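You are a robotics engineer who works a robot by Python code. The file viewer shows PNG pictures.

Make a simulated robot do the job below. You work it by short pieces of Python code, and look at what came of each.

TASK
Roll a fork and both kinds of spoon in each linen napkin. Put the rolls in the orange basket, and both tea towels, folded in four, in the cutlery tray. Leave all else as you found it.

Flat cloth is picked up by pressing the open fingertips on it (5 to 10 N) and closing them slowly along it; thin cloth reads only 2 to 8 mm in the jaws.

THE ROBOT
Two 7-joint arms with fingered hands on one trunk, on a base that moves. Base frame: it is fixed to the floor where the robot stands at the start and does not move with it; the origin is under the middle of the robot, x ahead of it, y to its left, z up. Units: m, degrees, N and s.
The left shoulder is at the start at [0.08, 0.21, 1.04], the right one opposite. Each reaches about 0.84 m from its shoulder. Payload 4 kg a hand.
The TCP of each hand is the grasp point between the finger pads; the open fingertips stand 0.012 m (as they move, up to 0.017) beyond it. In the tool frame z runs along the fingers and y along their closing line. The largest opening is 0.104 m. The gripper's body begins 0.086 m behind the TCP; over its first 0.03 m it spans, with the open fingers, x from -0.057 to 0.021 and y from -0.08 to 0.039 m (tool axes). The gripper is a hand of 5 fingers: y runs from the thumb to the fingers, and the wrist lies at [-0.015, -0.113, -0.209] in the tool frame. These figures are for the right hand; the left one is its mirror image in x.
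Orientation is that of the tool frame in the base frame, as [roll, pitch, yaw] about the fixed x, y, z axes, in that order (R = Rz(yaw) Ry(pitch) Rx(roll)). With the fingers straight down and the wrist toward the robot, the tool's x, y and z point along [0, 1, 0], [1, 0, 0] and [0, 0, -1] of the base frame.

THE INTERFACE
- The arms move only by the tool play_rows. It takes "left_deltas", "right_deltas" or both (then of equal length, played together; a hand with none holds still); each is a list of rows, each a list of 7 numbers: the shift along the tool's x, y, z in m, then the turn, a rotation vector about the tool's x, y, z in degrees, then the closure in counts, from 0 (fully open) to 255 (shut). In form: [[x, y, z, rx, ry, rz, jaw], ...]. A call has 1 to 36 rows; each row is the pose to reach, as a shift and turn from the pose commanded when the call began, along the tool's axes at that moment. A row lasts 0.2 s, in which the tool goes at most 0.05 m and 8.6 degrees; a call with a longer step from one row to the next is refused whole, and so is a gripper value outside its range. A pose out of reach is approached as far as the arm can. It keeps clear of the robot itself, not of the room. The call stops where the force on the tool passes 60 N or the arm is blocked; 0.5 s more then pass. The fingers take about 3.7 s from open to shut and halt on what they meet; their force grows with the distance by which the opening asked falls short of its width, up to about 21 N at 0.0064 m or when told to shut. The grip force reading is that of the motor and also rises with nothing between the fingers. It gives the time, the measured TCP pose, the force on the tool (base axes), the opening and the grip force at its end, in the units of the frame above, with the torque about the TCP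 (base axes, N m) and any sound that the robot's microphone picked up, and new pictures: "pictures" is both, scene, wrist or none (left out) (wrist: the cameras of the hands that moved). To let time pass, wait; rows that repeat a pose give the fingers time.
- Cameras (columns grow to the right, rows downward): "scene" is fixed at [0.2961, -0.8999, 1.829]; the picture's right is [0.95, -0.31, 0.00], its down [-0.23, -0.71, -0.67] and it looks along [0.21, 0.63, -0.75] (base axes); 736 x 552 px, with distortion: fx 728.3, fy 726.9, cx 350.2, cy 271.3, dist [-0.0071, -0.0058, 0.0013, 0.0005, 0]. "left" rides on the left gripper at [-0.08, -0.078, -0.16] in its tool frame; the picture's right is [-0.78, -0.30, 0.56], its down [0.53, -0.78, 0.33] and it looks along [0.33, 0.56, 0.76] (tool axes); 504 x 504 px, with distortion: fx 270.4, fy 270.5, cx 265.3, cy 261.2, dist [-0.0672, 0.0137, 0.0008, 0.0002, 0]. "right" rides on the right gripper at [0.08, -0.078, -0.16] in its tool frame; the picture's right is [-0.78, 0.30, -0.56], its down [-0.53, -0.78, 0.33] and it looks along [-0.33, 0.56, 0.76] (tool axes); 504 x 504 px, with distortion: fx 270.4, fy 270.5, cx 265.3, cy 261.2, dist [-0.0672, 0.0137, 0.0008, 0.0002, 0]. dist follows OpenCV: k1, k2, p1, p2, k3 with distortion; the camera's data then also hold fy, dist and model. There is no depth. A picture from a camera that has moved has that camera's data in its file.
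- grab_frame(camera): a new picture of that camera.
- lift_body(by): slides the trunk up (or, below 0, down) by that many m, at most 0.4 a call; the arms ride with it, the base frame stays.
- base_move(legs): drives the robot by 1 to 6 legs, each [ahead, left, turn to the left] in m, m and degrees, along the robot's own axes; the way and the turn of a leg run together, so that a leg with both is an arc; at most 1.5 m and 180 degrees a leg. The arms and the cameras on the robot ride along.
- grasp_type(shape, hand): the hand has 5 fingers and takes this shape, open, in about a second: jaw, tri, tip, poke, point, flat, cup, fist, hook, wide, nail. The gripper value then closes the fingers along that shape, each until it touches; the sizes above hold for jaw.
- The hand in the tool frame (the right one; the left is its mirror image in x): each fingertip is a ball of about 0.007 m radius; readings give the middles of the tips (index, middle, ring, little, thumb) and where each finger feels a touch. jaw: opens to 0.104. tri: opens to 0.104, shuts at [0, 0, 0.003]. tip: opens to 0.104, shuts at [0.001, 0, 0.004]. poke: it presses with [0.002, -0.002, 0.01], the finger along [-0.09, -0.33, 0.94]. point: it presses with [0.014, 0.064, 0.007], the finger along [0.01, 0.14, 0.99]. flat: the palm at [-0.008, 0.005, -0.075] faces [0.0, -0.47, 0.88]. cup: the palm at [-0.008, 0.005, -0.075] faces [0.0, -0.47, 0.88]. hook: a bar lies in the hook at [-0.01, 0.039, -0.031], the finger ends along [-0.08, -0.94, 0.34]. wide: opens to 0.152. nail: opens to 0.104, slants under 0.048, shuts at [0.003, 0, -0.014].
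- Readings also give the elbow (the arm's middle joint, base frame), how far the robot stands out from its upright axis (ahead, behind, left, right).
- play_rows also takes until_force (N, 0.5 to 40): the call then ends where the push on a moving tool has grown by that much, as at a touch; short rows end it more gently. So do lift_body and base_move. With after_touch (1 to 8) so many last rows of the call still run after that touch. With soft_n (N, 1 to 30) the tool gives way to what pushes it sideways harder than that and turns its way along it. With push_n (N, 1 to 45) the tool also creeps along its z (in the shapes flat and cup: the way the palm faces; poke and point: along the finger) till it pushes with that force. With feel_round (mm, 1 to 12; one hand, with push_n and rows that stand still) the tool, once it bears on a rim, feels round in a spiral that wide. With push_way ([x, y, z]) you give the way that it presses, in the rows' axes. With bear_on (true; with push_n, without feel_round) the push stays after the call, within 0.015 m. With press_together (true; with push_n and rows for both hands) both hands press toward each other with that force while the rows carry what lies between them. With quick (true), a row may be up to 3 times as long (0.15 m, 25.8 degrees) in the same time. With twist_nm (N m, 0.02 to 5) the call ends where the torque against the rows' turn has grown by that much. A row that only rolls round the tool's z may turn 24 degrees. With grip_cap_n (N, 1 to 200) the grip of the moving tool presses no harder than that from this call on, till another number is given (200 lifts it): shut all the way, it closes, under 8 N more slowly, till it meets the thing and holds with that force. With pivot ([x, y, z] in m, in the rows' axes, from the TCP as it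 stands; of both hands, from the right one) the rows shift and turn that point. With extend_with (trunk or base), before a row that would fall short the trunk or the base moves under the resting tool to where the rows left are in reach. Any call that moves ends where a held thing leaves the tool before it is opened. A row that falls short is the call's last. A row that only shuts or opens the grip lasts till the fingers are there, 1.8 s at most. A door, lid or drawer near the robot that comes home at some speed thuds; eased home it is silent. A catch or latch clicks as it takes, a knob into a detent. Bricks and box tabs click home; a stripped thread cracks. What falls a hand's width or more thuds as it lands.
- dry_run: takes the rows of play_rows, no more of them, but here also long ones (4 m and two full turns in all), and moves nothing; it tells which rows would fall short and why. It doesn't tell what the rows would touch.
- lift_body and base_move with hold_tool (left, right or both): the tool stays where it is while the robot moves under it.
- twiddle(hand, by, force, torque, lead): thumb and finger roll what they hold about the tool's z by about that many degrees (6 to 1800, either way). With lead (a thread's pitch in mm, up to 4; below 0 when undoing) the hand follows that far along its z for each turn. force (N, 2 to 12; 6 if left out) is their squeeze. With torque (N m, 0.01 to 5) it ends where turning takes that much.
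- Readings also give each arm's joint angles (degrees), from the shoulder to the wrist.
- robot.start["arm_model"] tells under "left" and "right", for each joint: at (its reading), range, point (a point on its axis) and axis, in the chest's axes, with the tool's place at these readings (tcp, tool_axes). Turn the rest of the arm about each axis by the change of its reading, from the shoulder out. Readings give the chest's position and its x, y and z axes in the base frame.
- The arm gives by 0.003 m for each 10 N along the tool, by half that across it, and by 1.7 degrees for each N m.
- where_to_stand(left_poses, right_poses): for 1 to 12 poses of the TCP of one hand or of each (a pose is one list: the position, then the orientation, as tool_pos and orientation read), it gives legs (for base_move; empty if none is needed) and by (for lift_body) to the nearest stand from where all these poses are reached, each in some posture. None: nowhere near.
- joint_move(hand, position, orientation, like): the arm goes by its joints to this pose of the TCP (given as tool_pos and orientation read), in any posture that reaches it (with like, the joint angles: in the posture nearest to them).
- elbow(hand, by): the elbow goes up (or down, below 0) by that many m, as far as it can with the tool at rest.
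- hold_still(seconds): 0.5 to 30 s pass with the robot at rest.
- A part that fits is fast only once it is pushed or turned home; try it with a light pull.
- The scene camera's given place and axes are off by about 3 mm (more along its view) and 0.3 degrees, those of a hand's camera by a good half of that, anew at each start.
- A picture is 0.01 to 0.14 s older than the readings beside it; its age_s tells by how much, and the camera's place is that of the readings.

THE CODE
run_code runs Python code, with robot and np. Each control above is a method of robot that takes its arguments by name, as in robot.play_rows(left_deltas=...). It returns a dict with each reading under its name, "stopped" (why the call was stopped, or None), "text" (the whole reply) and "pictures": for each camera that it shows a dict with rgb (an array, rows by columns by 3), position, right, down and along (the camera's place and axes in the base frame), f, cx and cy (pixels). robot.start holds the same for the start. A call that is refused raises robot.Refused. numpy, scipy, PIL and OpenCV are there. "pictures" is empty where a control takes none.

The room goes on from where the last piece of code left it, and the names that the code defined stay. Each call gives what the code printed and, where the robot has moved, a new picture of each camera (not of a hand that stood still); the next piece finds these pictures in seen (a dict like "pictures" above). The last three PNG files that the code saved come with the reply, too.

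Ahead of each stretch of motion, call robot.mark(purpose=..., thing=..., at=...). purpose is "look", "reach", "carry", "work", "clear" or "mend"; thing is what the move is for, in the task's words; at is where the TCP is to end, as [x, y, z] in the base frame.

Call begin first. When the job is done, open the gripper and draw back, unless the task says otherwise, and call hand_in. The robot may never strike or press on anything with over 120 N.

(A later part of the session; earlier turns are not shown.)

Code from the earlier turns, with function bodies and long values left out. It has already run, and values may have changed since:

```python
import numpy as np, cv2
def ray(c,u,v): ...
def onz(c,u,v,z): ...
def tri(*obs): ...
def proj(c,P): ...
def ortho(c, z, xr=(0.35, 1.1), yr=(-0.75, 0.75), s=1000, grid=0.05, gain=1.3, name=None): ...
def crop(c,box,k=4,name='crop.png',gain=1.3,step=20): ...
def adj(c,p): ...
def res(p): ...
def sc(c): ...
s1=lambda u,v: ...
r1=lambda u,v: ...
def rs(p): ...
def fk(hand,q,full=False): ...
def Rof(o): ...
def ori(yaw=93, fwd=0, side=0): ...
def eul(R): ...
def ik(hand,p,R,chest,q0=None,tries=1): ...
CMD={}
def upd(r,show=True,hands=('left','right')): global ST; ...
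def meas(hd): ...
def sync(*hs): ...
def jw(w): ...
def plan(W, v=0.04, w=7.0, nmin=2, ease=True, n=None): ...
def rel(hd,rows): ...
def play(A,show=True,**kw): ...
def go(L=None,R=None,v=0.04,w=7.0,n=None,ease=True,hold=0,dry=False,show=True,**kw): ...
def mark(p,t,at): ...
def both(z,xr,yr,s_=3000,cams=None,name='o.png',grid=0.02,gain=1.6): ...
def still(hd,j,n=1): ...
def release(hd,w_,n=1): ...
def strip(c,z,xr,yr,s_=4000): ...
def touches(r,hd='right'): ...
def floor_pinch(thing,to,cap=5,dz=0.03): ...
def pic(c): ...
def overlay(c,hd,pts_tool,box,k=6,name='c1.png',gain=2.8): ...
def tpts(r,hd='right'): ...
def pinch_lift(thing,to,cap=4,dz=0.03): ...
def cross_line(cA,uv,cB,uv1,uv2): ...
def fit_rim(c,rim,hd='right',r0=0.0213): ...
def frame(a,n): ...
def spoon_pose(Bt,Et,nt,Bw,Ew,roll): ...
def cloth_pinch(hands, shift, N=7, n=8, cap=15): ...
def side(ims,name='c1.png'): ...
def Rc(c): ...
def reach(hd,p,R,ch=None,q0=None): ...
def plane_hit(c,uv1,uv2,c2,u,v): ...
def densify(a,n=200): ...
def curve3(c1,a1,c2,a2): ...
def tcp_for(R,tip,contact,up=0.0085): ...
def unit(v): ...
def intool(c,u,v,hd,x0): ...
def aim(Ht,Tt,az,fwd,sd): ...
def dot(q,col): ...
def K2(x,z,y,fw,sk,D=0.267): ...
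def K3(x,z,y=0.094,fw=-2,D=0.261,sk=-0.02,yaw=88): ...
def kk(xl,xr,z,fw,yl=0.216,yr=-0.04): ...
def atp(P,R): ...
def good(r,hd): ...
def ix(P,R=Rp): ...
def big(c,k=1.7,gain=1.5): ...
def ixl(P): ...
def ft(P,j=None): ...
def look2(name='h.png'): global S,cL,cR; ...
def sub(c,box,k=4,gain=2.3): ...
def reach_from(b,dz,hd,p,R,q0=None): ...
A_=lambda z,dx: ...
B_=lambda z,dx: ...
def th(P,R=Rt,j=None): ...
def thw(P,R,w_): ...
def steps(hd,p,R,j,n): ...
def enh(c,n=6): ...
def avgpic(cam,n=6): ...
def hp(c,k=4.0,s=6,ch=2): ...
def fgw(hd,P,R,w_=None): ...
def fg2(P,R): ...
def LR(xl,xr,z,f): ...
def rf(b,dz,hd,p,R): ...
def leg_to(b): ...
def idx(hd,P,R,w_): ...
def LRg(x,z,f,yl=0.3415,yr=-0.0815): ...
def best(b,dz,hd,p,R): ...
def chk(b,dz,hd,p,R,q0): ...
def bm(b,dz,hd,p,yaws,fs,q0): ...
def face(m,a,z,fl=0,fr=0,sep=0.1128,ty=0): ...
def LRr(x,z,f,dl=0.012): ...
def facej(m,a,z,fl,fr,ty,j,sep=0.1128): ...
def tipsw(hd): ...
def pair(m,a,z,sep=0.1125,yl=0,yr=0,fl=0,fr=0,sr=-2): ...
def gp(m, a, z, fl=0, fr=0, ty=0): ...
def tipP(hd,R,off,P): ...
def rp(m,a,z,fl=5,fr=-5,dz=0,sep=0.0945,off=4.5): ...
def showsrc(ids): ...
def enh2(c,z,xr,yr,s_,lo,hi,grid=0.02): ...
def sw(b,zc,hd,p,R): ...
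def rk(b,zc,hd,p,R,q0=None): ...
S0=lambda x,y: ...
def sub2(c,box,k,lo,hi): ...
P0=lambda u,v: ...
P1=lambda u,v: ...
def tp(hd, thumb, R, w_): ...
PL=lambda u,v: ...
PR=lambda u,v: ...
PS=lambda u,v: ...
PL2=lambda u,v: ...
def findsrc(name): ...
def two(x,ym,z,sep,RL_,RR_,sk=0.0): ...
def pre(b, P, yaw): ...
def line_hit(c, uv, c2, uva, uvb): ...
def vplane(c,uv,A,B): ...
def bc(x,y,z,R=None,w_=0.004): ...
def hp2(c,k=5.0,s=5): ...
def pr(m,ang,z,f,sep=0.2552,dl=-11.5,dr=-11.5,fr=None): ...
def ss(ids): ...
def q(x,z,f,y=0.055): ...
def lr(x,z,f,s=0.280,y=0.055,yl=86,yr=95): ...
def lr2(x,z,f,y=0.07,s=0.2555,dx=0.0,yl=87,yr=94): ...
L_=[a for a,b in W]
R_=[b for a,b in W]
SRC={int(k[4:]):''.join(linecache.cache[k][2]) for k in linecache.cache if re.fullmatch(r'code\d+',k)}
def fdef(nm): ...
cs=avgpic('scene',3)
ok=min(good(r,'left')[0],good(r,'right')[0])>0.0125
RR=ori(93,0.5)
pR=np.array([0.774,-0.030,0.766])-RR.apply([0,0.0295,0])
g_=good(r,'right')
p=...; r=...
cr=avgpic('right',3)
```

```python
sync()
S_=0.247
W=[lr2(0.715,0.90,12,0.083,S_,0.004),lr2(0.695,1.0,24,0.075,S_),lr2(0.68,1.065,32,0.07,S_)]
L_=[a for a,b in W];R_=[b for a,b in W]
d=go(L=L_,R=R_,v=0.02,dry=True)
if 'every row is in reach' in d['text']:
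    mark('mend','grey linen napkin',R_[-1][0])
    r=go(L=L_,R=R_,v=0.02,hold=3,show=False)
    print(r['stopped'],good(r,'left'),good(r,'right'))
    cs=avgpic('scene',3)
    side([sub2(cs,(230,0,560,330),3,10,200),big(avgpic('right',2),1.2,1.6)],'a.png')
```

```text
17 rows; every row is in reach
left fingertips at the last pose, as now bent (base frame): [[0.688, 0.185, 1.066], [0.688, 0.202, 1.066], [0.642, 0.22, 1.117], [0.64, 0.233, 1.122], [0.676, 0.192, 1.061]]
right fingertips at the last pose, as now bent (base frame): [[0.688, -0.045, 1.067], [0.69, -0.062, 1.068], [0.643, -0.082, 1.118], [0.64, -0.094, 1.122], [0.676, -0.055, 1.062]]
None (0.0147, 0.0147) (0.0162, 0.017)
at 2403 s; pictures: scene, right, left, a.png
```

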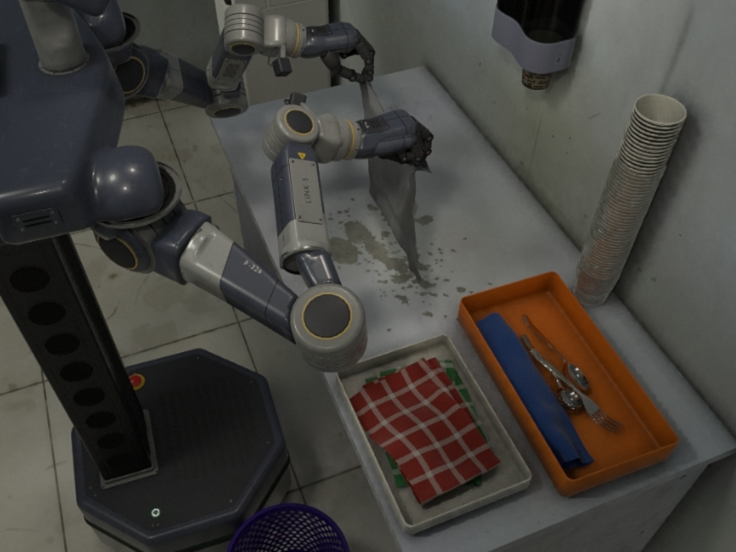

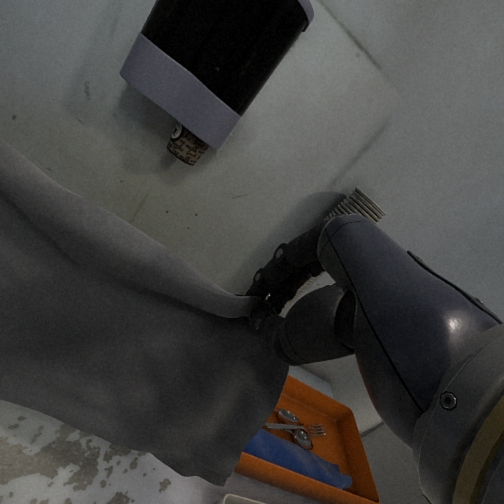

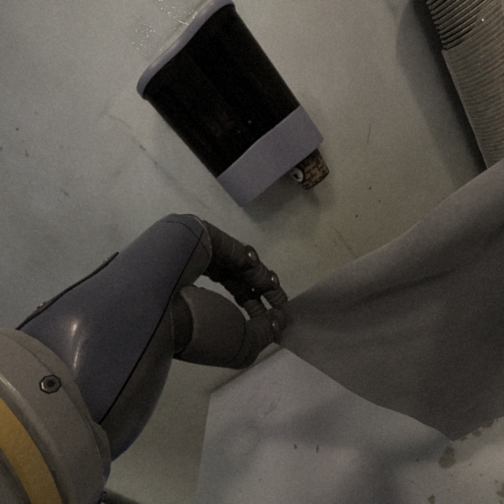

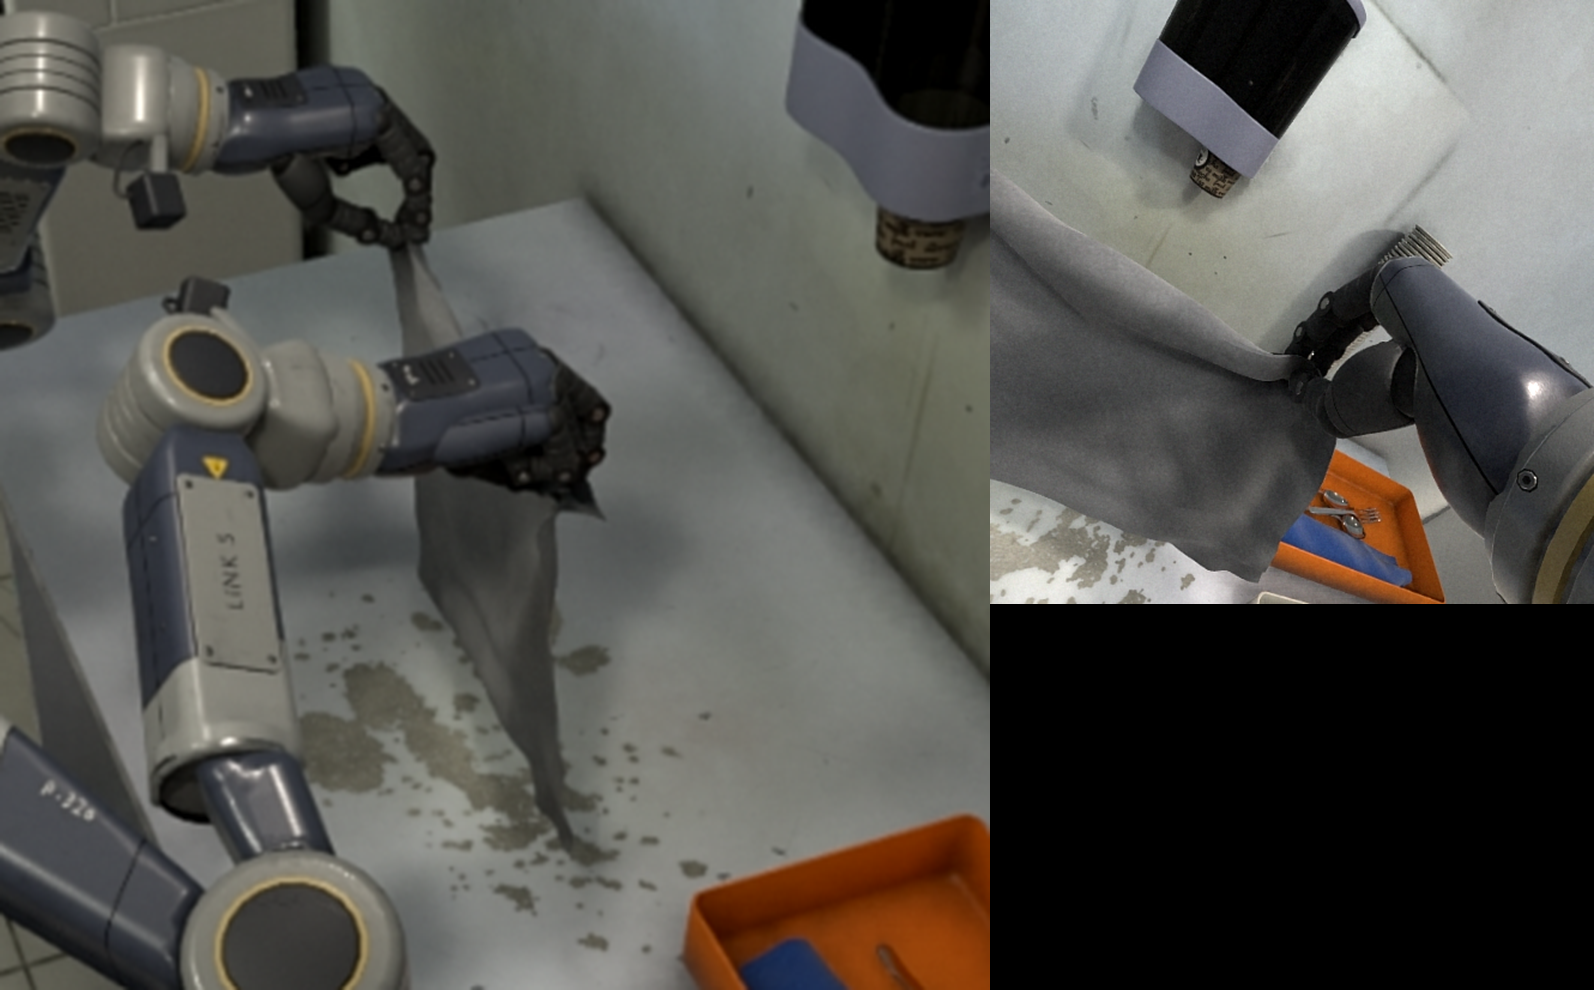

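```python
cr=seen['right'];cl=seen['left'];cs=seen['scene']
B1,e1=tri((cs,420,282),(cr,223,485));print(B1,e1)
hb=float(np.clip(1.065-B1[2],0.265,0.30));print('hang',hb)
zt=0.751+hb
def mk(x0):
    W=[lr2(x0,zt+0.022,32,0.068,S_),lr2(x0+0.02,zt-0.002,31,0.068,S_),lr2(x0+0.06,zt-0.03,29,0.068,S_),lr2(x0+0.14,zt-0.11,24,0.068,S_),lr2(x0+0.22,zt-0.195,18,0.068,S_),lr2(x0+0.275,0.785,15,0.068,S_),lr2(x0+0.29,0.768,14,0.068,S_)]
    return [a for a,b in W],[b for a,b in W]
for x0 in (0.595,0.61,0.625):
    L_,R_=mk(x0)
    d=go(L=L_,R=R_,v=0.03,dry=True)
    if 'every row is in reach' in d['text']:break
else: x0=None
print(x0)
if x0:
    mark('mend','grey linen napkin',R_[-1][0])
    r=go(L=L_[:1],R=R_[:1],v=0.015,hold=3,show=False)
    r=go(L=L_[1:],R=R_[1:],v=0.018,show=False)
    print(r['stopped'],good(r,'left'),good(r,'right'))
    cs=avgpic('scene',3)
    side([sub2(cs,(280,100,560,340),4,10,200)],'a.png')
```

```text
[ 0.6637 -0.1551  0.8772] [0.0029, 0.0029]
hang 0.265
19 rows; every row is in reach
left fingertips at the last pose, as now bent (base frame): [[0.893, 0.182, 0.767], [0.891, 0.201, 0.766], [0.866, 0.218, 0.83], [0.865, 0.23, 0.836], [0.88, 0.19, 0.766]]
right fingertips at the last pose, as now bent (base frame): [[0.893, -0.048, 0.767], [0.896, -0.064, 0.768], [0.867, -0.082, 0.83], [0.865, -0.095, 0.835], [0.881, -0.057, 0.767]]
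0.595
None (0.0147, 0.0147) (0.0162, 0.017)
at 2411 s; pictures: scene, right, left, a.png
```

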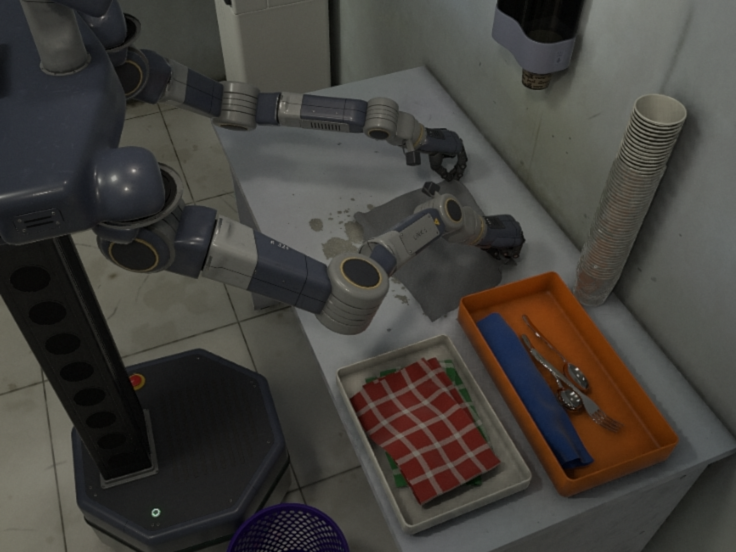

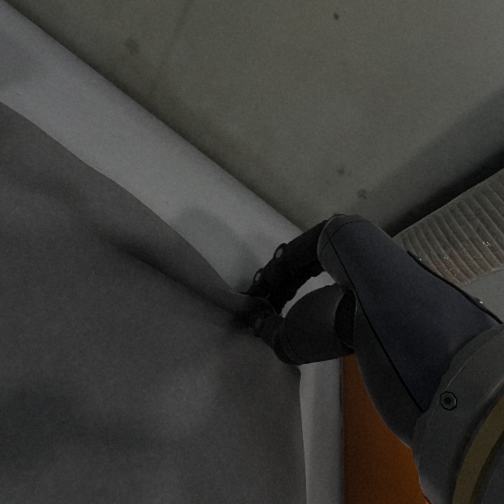

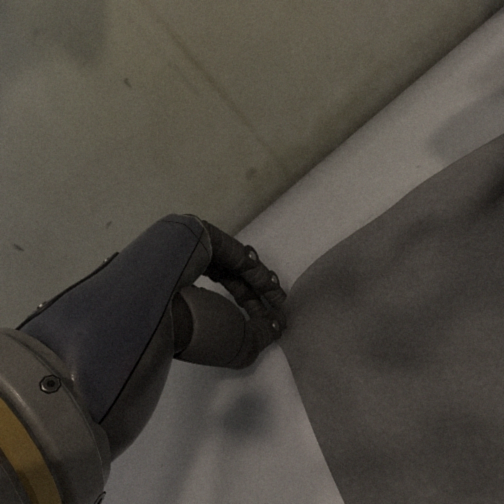

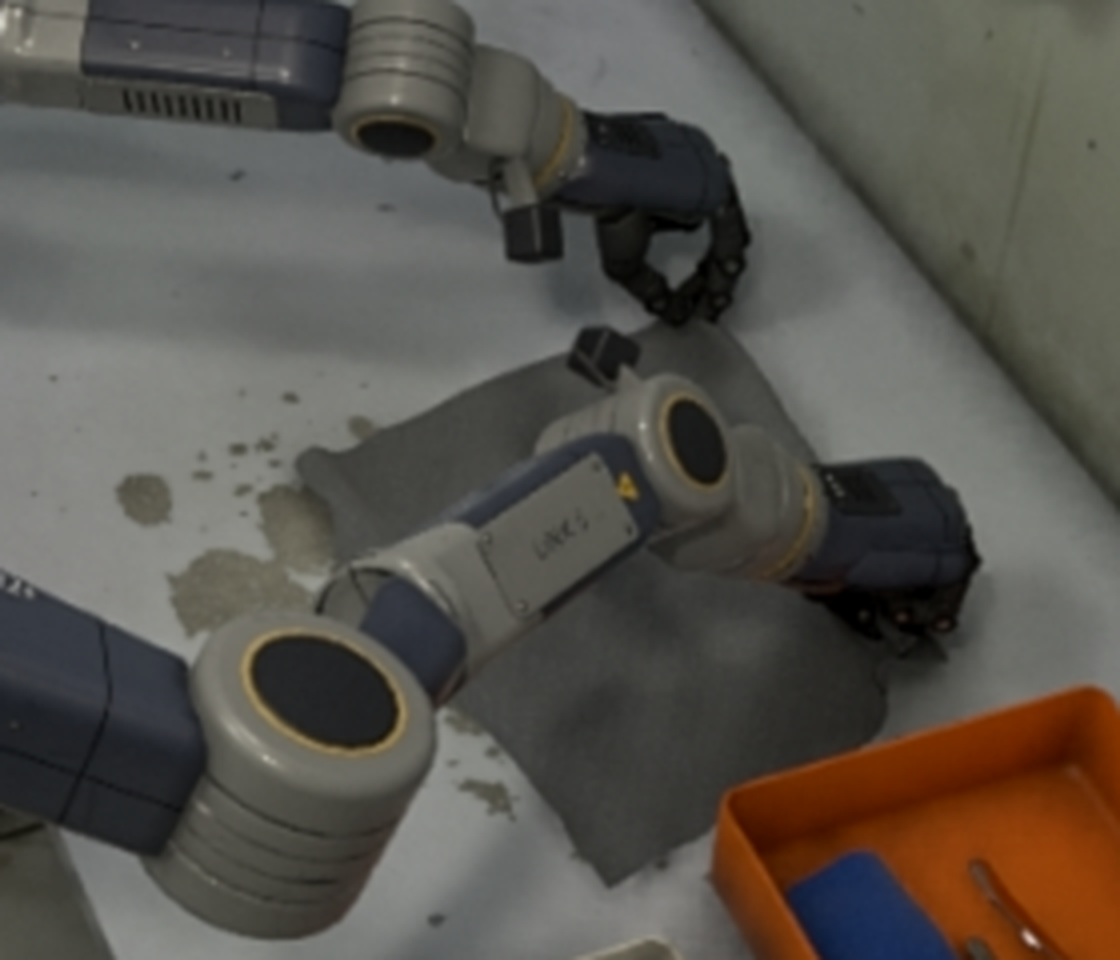

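```python
for uv in [(432.5,321),(355,214),(363,238),(396,277),(501,276),(515,264),(440,182),(460,181),(401,195)]:
    print(uv,onz(cs,*uv,0.752).round(3))
cl=avgpic('left',3);cr=avgpic('right',3);cs=avgpic('scene',6)
side([enh2(cs,0.752,(0.56,0.98),(-0.2,0.30),2000,15,170),big(cl,1.6,1.6)],'a.png')
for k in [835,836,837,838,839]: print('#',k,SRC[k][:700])
```

```text
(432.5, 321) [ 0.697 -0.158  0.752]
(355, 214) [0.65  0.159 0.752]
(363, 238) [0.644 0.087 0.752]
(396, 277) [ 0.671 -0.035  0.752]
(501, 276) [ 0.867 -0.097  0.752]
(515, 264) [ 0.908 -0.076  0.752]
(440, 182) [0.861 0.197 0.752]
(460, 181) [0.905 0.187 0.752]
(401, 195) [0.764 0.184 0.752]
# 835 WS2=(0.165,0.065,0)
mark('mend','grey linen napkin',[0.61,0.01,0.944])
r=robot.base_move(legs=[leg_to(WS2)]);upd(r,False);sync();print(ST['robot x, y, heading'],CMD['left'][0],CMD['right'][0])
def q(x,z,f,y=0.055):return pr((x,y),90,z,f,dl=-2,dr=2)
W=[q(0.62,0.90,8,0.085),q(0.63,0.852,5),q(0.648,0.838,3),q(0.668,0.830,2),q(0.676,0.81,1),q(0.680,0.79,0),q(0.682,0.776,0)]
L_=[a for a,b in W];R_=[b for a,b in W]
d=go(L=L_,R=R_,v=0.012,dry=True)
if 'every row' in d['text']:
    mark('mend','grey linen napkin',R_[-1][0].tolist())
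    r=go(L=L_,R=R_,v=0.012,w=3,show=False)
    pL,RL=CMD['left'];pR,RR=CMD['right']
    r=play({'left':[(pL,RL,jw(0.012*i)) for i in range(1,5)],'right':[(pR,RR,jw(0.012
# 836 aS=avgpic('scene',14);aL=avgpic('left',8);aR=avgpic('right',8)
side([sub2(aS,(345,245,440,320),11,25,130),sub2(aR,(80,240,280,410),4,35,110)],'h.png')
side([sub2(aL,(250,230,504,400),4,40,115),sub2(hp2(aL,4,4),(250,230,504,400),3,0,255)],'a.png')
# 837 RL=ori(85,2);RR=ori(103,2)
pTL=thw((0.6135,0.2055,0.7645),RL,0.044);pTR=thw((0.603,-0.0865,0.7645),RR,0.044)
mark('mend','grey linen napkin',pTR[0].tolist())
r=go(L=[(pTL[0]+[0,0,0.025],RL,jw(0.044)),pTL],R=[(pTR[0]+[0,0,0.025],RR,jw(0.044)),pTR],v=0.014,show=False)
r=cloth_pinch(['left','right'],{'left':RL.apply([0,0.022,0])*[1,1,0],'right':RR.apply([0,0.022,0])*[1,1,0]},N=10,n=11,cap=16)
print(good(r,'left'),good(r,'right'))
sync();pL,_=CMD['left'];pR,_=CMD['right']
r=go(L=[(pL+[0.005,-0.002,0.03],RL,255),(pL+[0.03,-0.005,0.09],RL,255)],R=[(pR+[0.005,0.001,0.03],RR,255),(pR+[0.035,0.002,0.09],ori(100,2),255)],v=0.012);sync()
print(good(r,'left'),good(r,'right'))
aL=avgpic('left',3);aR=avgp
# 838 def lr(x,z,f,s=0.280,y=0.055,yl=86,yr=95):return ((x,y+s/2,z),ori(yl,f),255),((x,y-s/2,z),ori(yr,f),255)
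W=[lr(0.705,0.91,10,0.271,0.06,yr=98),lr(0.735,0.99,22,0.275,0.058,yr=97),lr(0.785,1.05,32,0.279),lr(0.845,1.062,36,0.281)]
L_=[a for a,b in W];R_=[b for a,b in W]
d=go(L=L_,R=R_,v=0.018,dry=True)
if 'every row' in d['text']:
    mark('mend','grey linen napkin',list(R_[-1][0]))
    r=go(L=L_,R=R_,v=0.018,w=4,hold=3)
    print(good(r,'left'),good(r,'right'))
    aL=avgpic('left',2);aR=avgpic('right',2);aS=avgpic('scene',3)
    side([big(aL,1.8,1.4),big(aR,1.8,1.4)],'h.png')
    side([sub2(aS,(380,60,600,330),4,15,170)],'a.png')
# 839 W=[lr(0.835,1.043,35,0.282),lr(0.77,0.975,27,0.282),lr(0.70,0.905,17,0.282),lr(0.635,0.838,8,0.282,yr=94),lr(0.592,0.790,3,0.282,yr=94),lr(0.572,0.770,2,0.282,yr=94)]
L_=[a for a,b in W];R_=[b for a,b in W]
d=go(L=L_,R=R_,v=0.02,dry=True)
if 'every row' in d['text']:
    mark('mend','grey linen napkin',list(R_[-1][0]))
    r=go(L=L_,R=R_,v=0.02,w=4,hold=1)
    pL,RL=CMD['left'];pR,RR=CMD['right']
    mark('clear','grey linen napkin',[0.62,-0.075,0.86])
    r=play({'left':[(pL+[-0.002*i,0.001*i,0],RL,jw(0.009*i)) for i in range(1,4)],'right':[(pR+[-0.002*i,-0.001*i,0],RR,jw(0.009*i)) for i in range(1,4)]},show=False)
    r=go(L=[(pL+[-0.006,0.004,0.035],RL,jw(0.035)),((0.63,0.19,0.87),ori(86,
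at 2411 s; pictures: a.png
```

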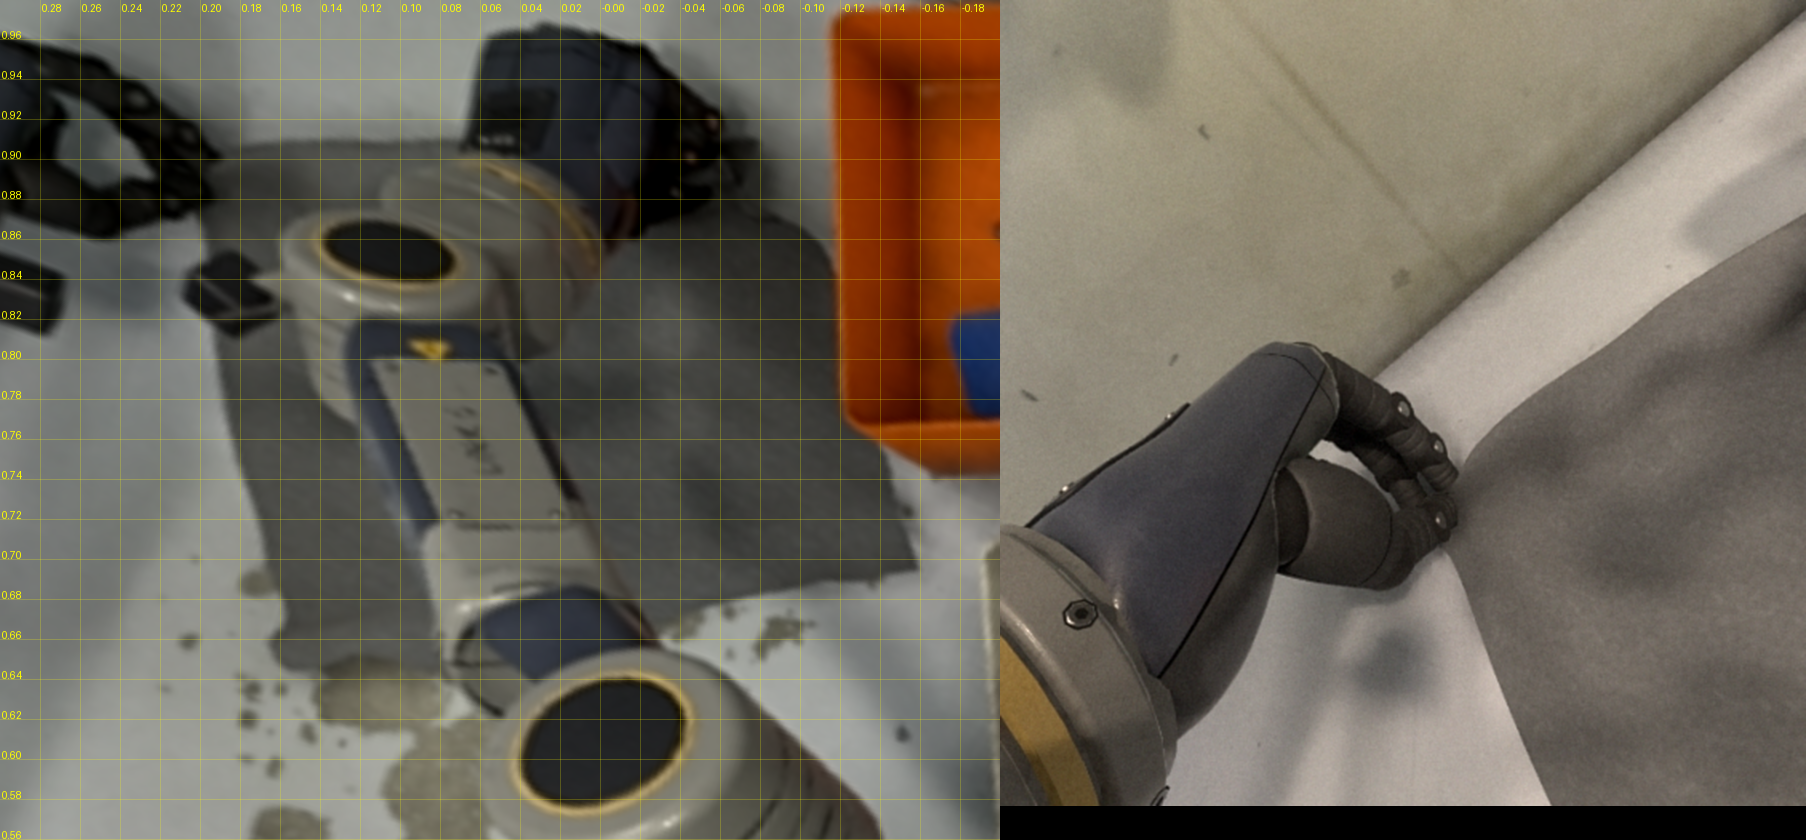

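```python
def l3(x,z,f,y=0.112,dxr=0.0,dzr=0.0):return ((x,y+0.1235,z),ori(87,f),255),((x+dxr,y-0.1235,z+dzr),ori(94,f),255)
W1=[l3(0.85,0.83,17,0.072),l3(0.76,0.94,24,0.085,0,-0.015),l3(0.67,1.025,30,0.10,0,-0.035),l3(0.60,1.03,32,0.112,0,-0.035)]
W2=[l3(0.607,1.0,31,0.112,0,-0.035),l3(0.635,0.972,29,0.112,0,-0.035),l3(0.70,0.91,25,0.112,0,-0.035),l3(0.775,0.84,19,0.112,-0.005,-0.03),l3(0.835,0.787,14,0.112,-0.028,-0.007),l3(0.855,0.767,10,0.112,-0.035,0)]
sp=lambda W:dict(L=[a for a,b in W],R=[b for a,b in W])
d=go(**sp(W1+W2),v=0.04,dry=True)
if 'every row is in reach' in d['text']:
    mark('mend','grey linen napkin',W2[-1][1][0])
    r=go(**sp(W1),v=0.022,hold=2,show=False);print(r['stopped'])
    hs=avgpic('scene',2)
    if not r['stopped']:
        r=go(**sp(W2),v=0.018,show=False)
        print(r['stopped'],good(r,'left'),good(r,'right'))
        pL,RL=CMD['left'];pR,RR=CMD['right']
        mark('clear','grey linen napkin',[0.74,-0.03,0.88])
        r=play({'left':[(pL+[0.005*i,0,-0.0003*i],RL,jw(0.01*i)) for i in range(1,6)],'right':[(pR+[0.005*i,0,-0.0003*i],RR,jw(0.01*i)) for i in range(1,6)]},show=False)
        r=go(L=[(pL+[0.027,0,0.035],RL,jw(0.05)),((0.80,0.27,0.89),ori(87,8),jw(0.045))],R=[(pR+[0.027,0,0.035],RR,jw(0.05)),((0.80,-0.08,0.89),ori(94,8),jw(0.045))],v=0.025,show=False)
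    cl=avgpic('left',4);cr=avgpic('right',4);cs=avgpic('scene',4)
    side([enh2(cl,0.752,(0.56,0.98),(-0.12,0.30),2000,15,170),enh2(cr,0.752,(0.56,0.98),(-0.12,0.30),2000,15,170)],'a.png')
    side([sub2(hs,(280,30,500,300),3,10,200),sub2(cs,(300,120,540,340),4,10,200)],'b.png')
```

```text
22 rows; every row is in reach
left fingertips at the last pose, as now bent (base frame): [[0.863, 0.226, 0.765], [0.861, 0.246, 0.765], [0.84, 0.262, 0.83], [0.84, 0.274, 0.836], [0.85, 0.234, 0.765]]
right fingertips at the last pose, as now bent (base frame): [[0.828, -0.003, 0.766], [0.831, -0.02, 0.766], [0.806, -0.038, 0.831], [0.805, -0.05, 0.835], [0.816, -0.013, 0.767]]
None
None (0.0147, 0.0147) (0.0164, 0.0169)
at 2425 s; pictures: scene, right, left, a.png, b.png
```

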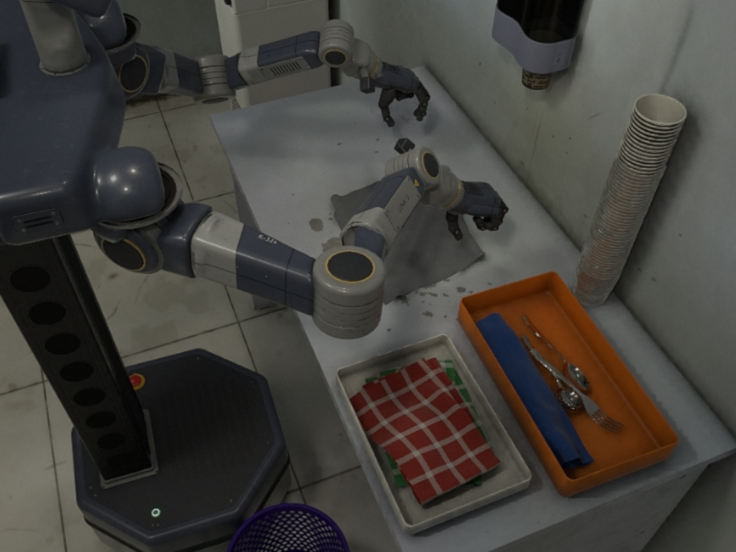

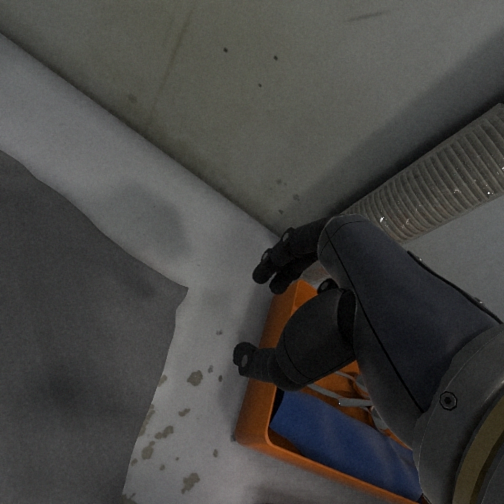

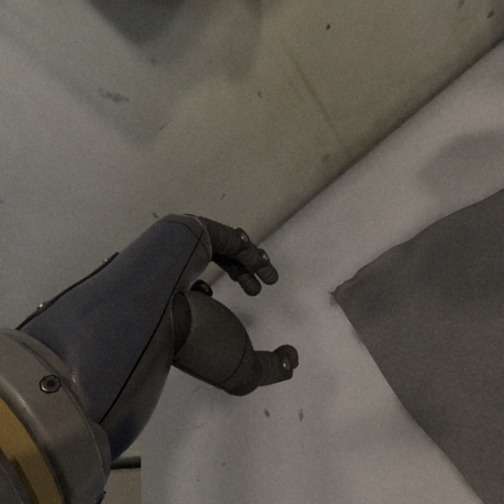

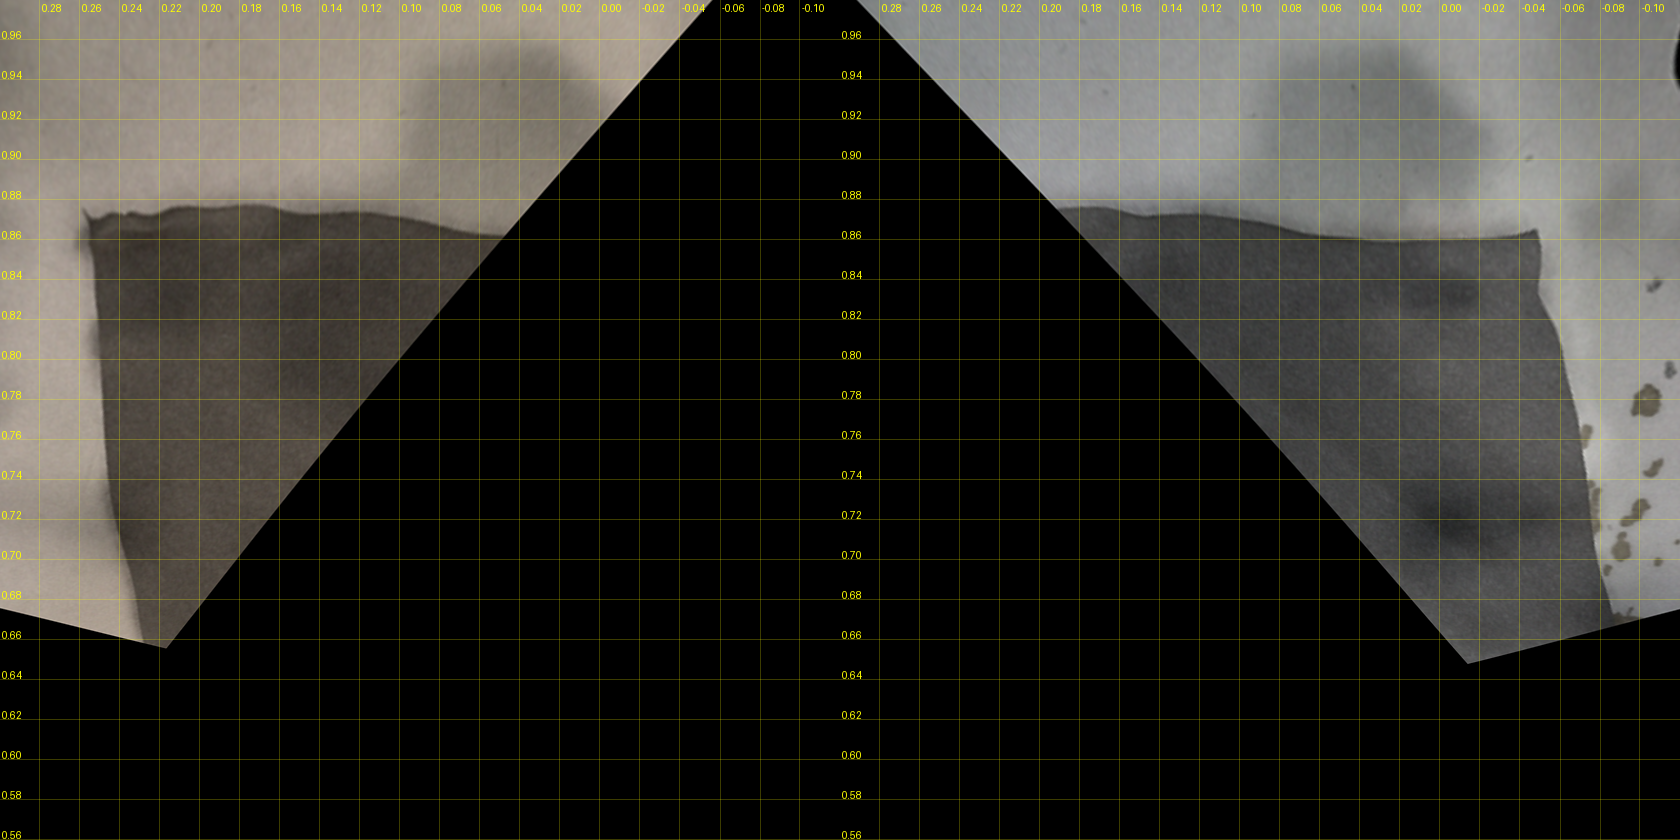

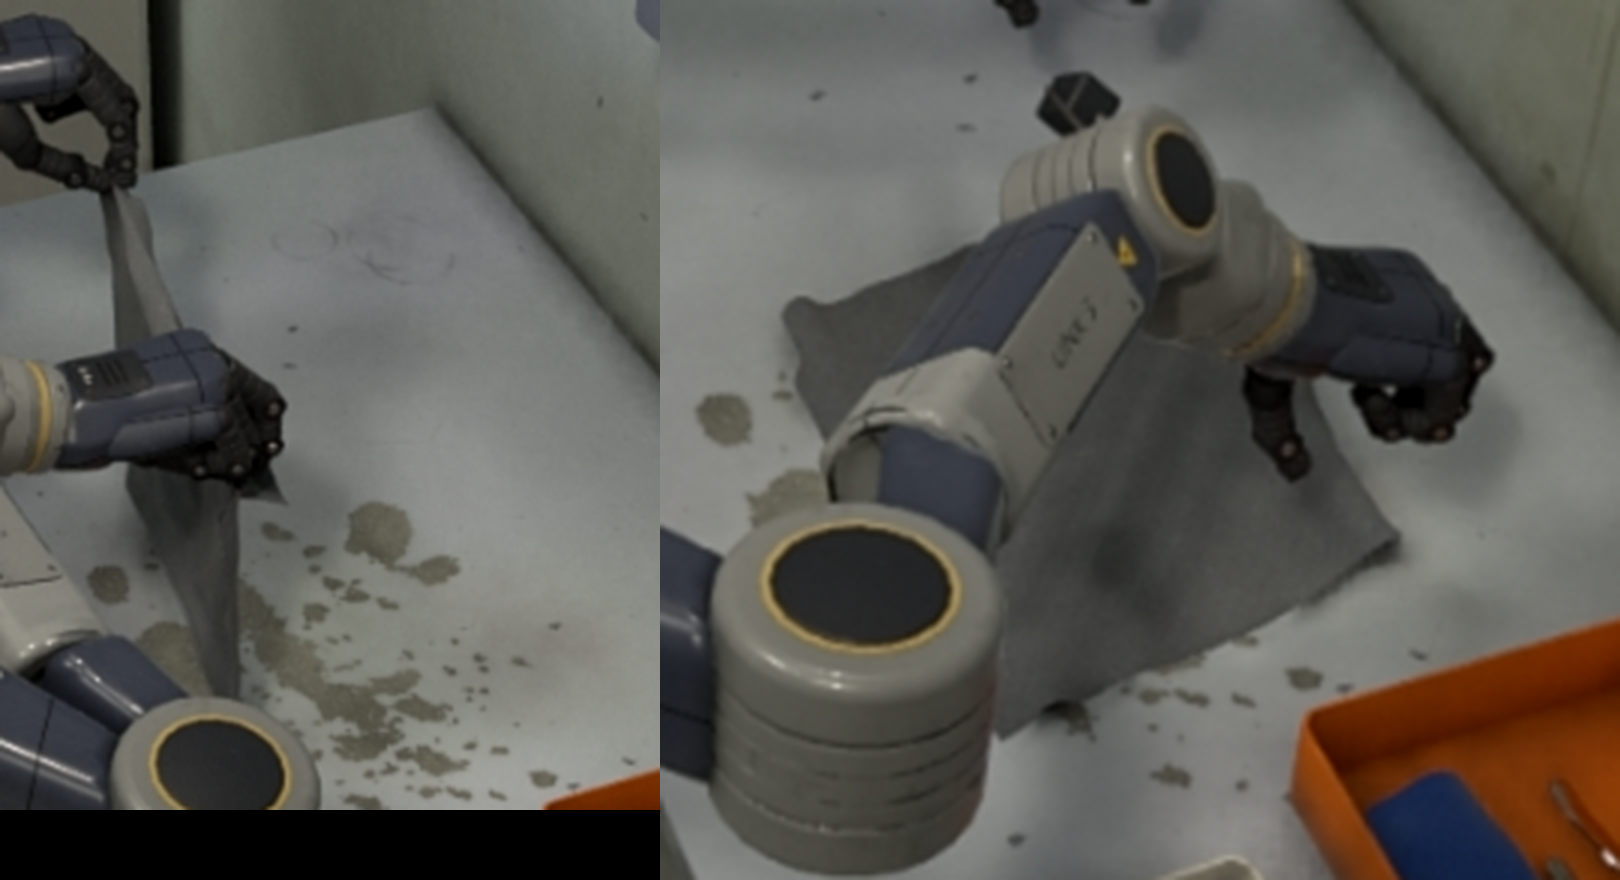

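```python
sync()
Lw=[((0.66,0.26,0.87),ori(88,3),jw(0.045)),((0.575,0.255,0.82),ori(88,0),jw(0.045))]
Rw=[((0.68,-0.10,0.87),ori(94,3),jw(0.045)),((0.585,-0.10,0.82),ori(96,0),jw(0.045))]
d=go(L=Lw,R=Rw,v=0.03,dry=True)
if 'every row is in reach' in d['text']:
    mark('look','grey linen napkin',Rw[-1][0])
    r=go(L=Lw,R=Rw,v=0.03,show=False)
    cl=avgpic('left',8);cr=avgpic('right',8);cs=avgpic('scene',8)
    side([enh2(cl,0.752,(0.52,0.90),(-0.12,0.30),2200,25,130),enh2(cr,0.752,(0.52,0.90),(-0.12,0.30),2200,25,130)],'a.png')
    side([big(cl,1.8,1.8),big(cr,1.8,1.8)],'b.png')
```

```text
11 rows; every row is in reach
left fingertips at the last pose, as now bent (base frame): [[0.605, 0.245, 0.817], [0.604, 0.263, 0.817], [0.569, 0.28, 0.876], [0.569, 0.292, 0.882], [0.544, 0.256, 0.818]]
right fingertips at the last pose, as now bent (base frame): [[0.614, -0.088, 0.815], [0.616, -0.106, 0.815], [0.581, -0.126, 0.874], [0.581, -0.138, 0.881], [0.555, -0.104, 0.816]]
at 2427 s; pictures: scene, right, left, a.png, b.png
```

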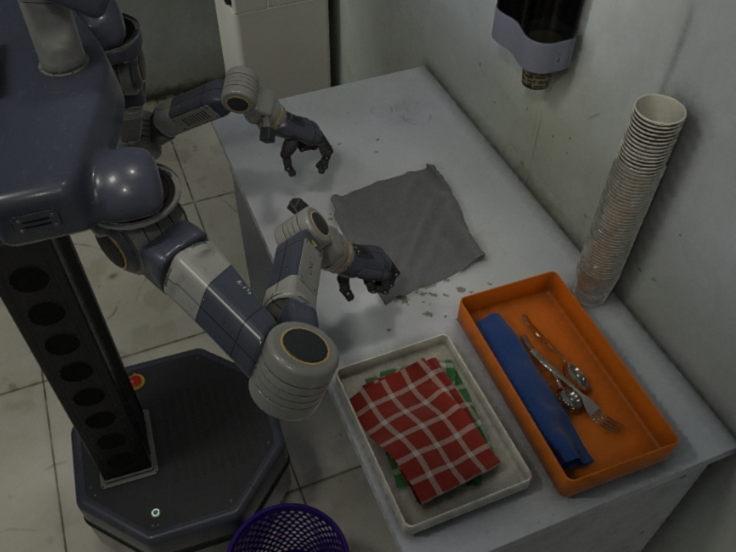

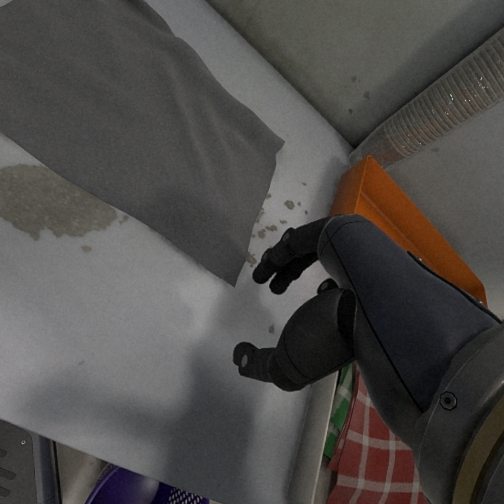

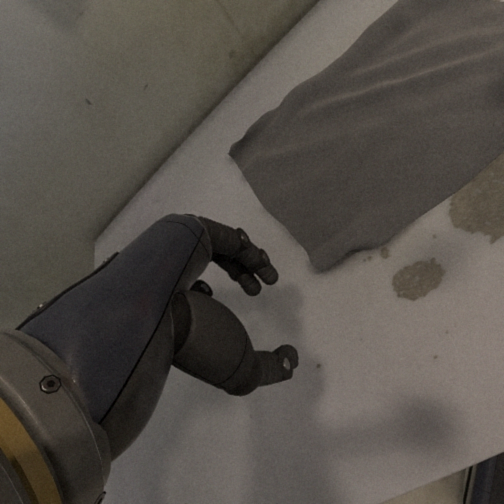

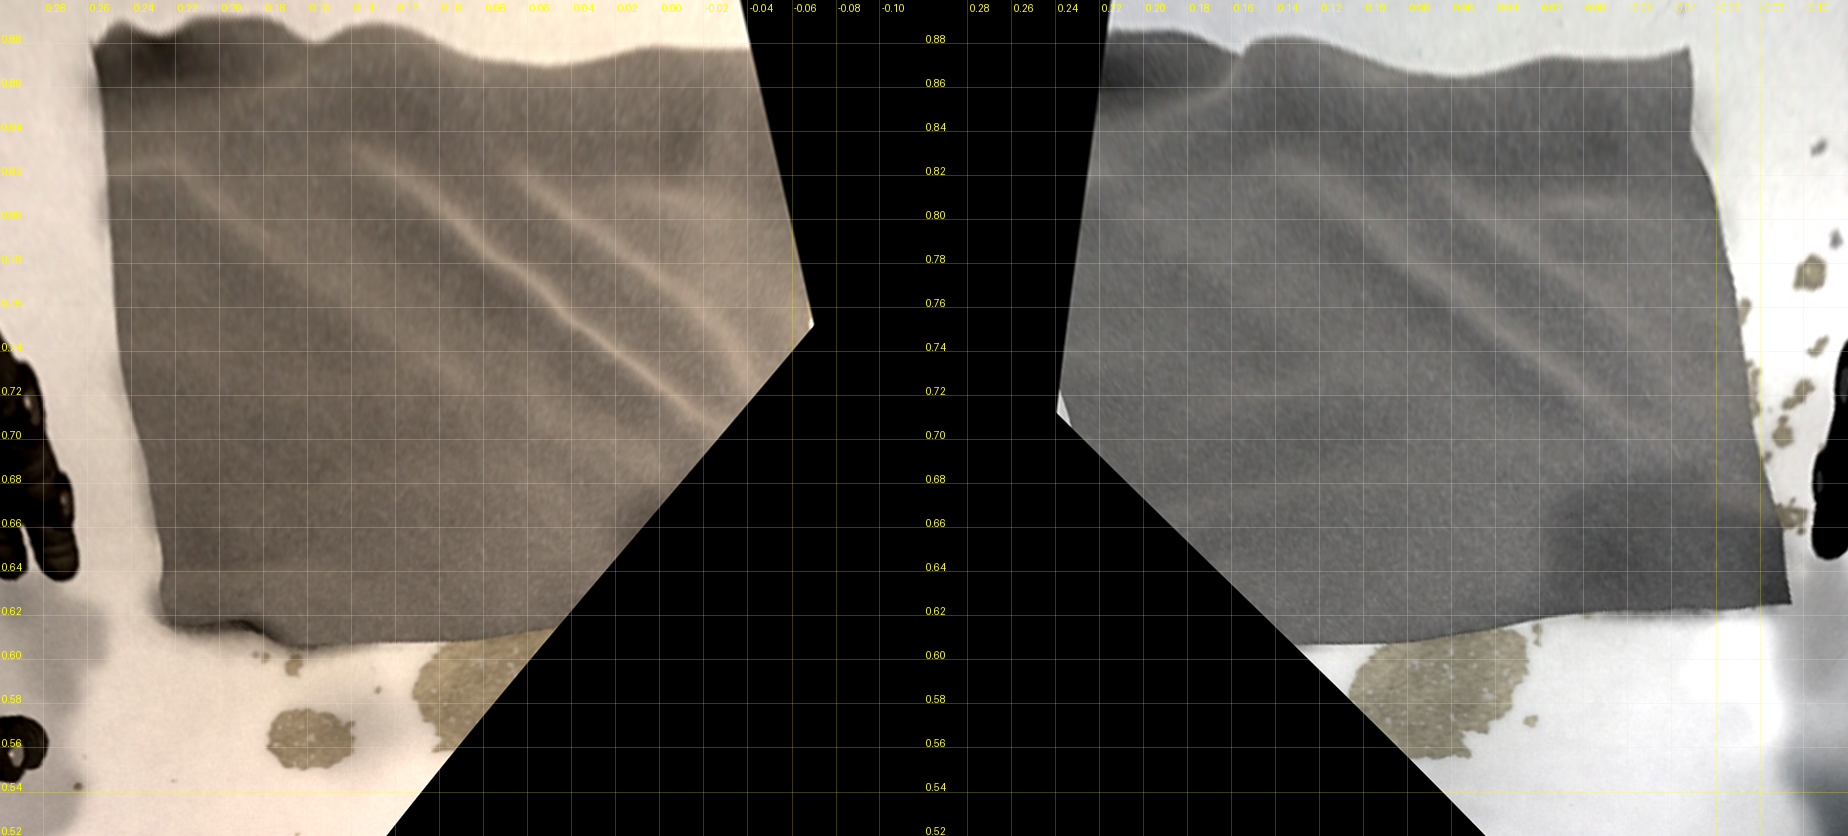

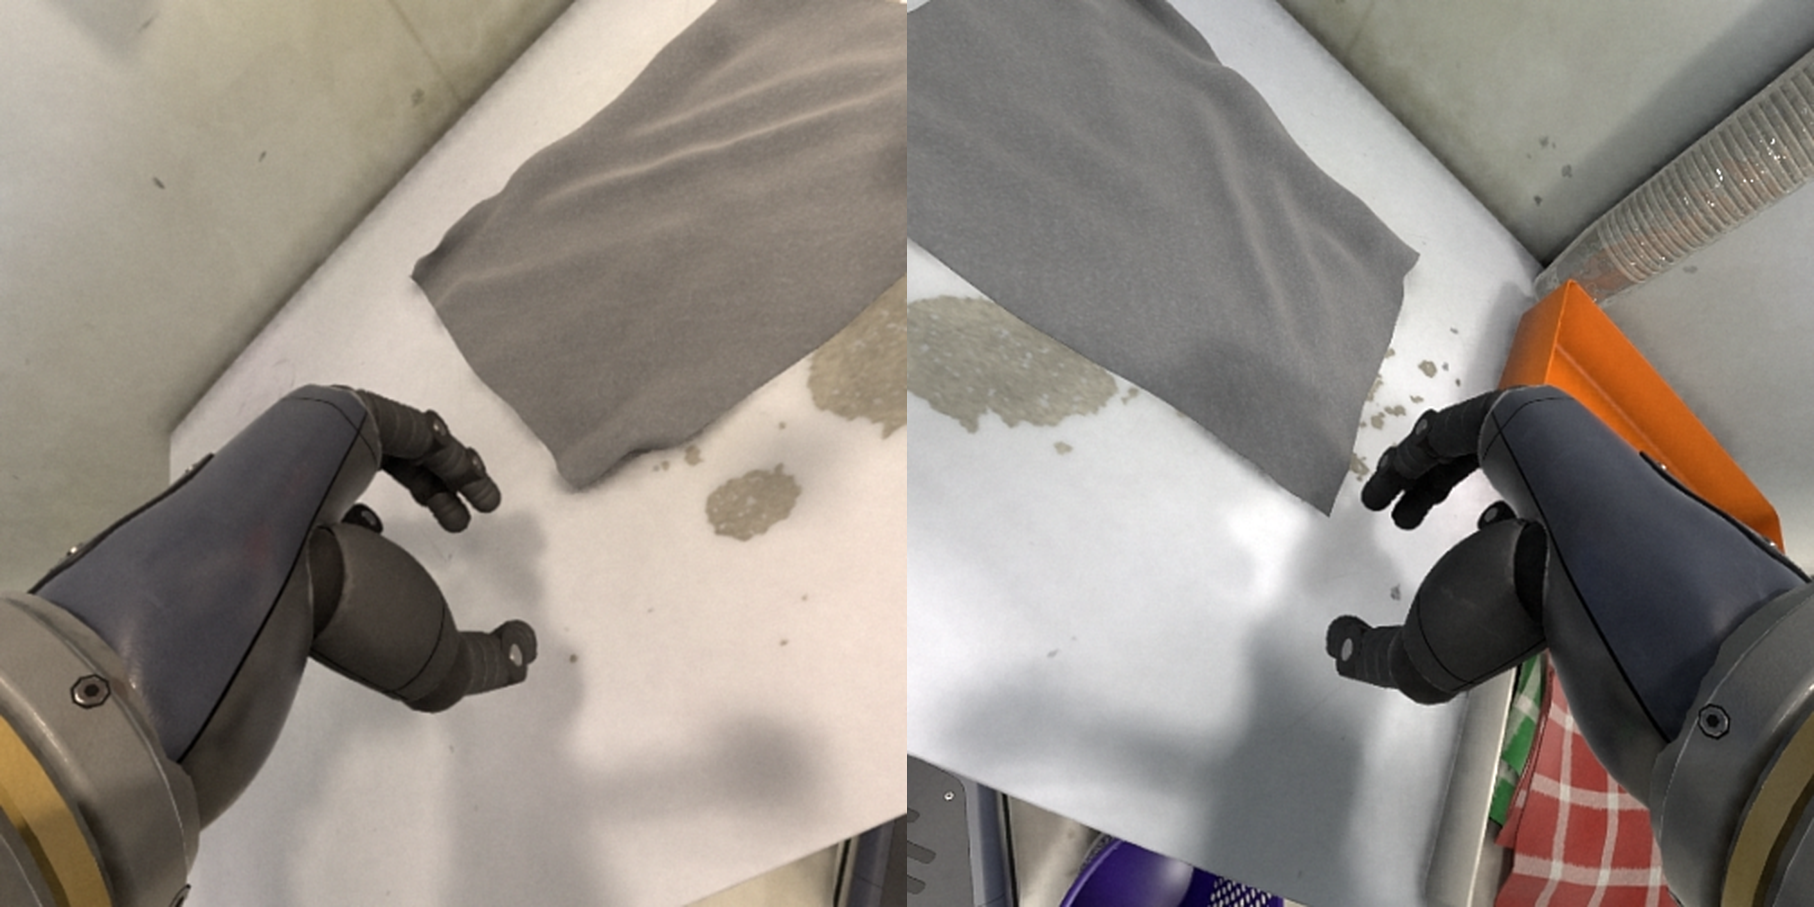

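```python
sync()
cs=avgpic('scene',10)
for nm,uv,z in [('fork end',(532,349),0.772),('tines',(618,427),0.765),('rs end',(523,335),0.765),('rs bowl',(570,399),0.76),('os end',(524,315),0.765),('os bowl',(578,376),0.76)]:
    print(nm,onz(cs,*uv,z).round(3))
E=onz(cs,532,349,0.772);T=onz(cs,618,427,0.765);u=(E-T)*[1,1,0];print(np.linalg.norm(u));u/=np.linalg.norm(u);yaw=np.degrees(np.arctan2(u[1],u[0]));print(yaw)
g=T+u*0.085;g[2]=0.815
Rw=[((0.68,-0.19,0.875),ori(98,3),jw(0.035)),((0.80,-0.31,0.865),ori(yaw-2,3),jw(0.025)),(g,ori(yaw,2),jw(0.022))]
d=go(R=Rw+[(g+[0,0,-0.05],ori(yaw,2),jw(0.022))],v=0.03,dry=True)
if 'every row is in reach' in d['text']:
    mark('reach','fork',g)
    r=go(R=Rw,v=0.028,show=False)
    cr=avgpic('right',6)
    side([sub2(cr,(60,160,380,420),4,8,120)],'a.png')
side([sub2(cs,(505,300,635,440),8,15,170)],'b.png')
```

```text
fork end [ 0.833 -0.285  0.772]
tines [ 0.898 -0.465  0.765]
rs end [ 0.836 -0.248  0.765]
rs bowl [ 0.852 -0.391  0.76 ]
os end [ 0.859 -0.207  0.765]
os bowl [ 0.888 -0.354  0.76 ]
0.19155978012474223
109.65336537898816
18 rows; right hand would fall short: row 16, 17, 18 (row 16: joint 4 at its end (1 is at the shoulder); short by 0.023 m and 0.0 degrees; the last pose is in reach with the trunk moved by -0.1 m; with extend_with the robot looks for a place from which the rows are in reach)
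right fingertips at the last pose, as now bent (base frame): [[0.895, -0.367, 0.761], [0.901, -0.384, 0.761], [0.87, -0.412, 0.819], [0.872, -0.423, 0.826], [0.841, -0.395, 0.761]]
at 2427 s; pictures: scene, b.png
```

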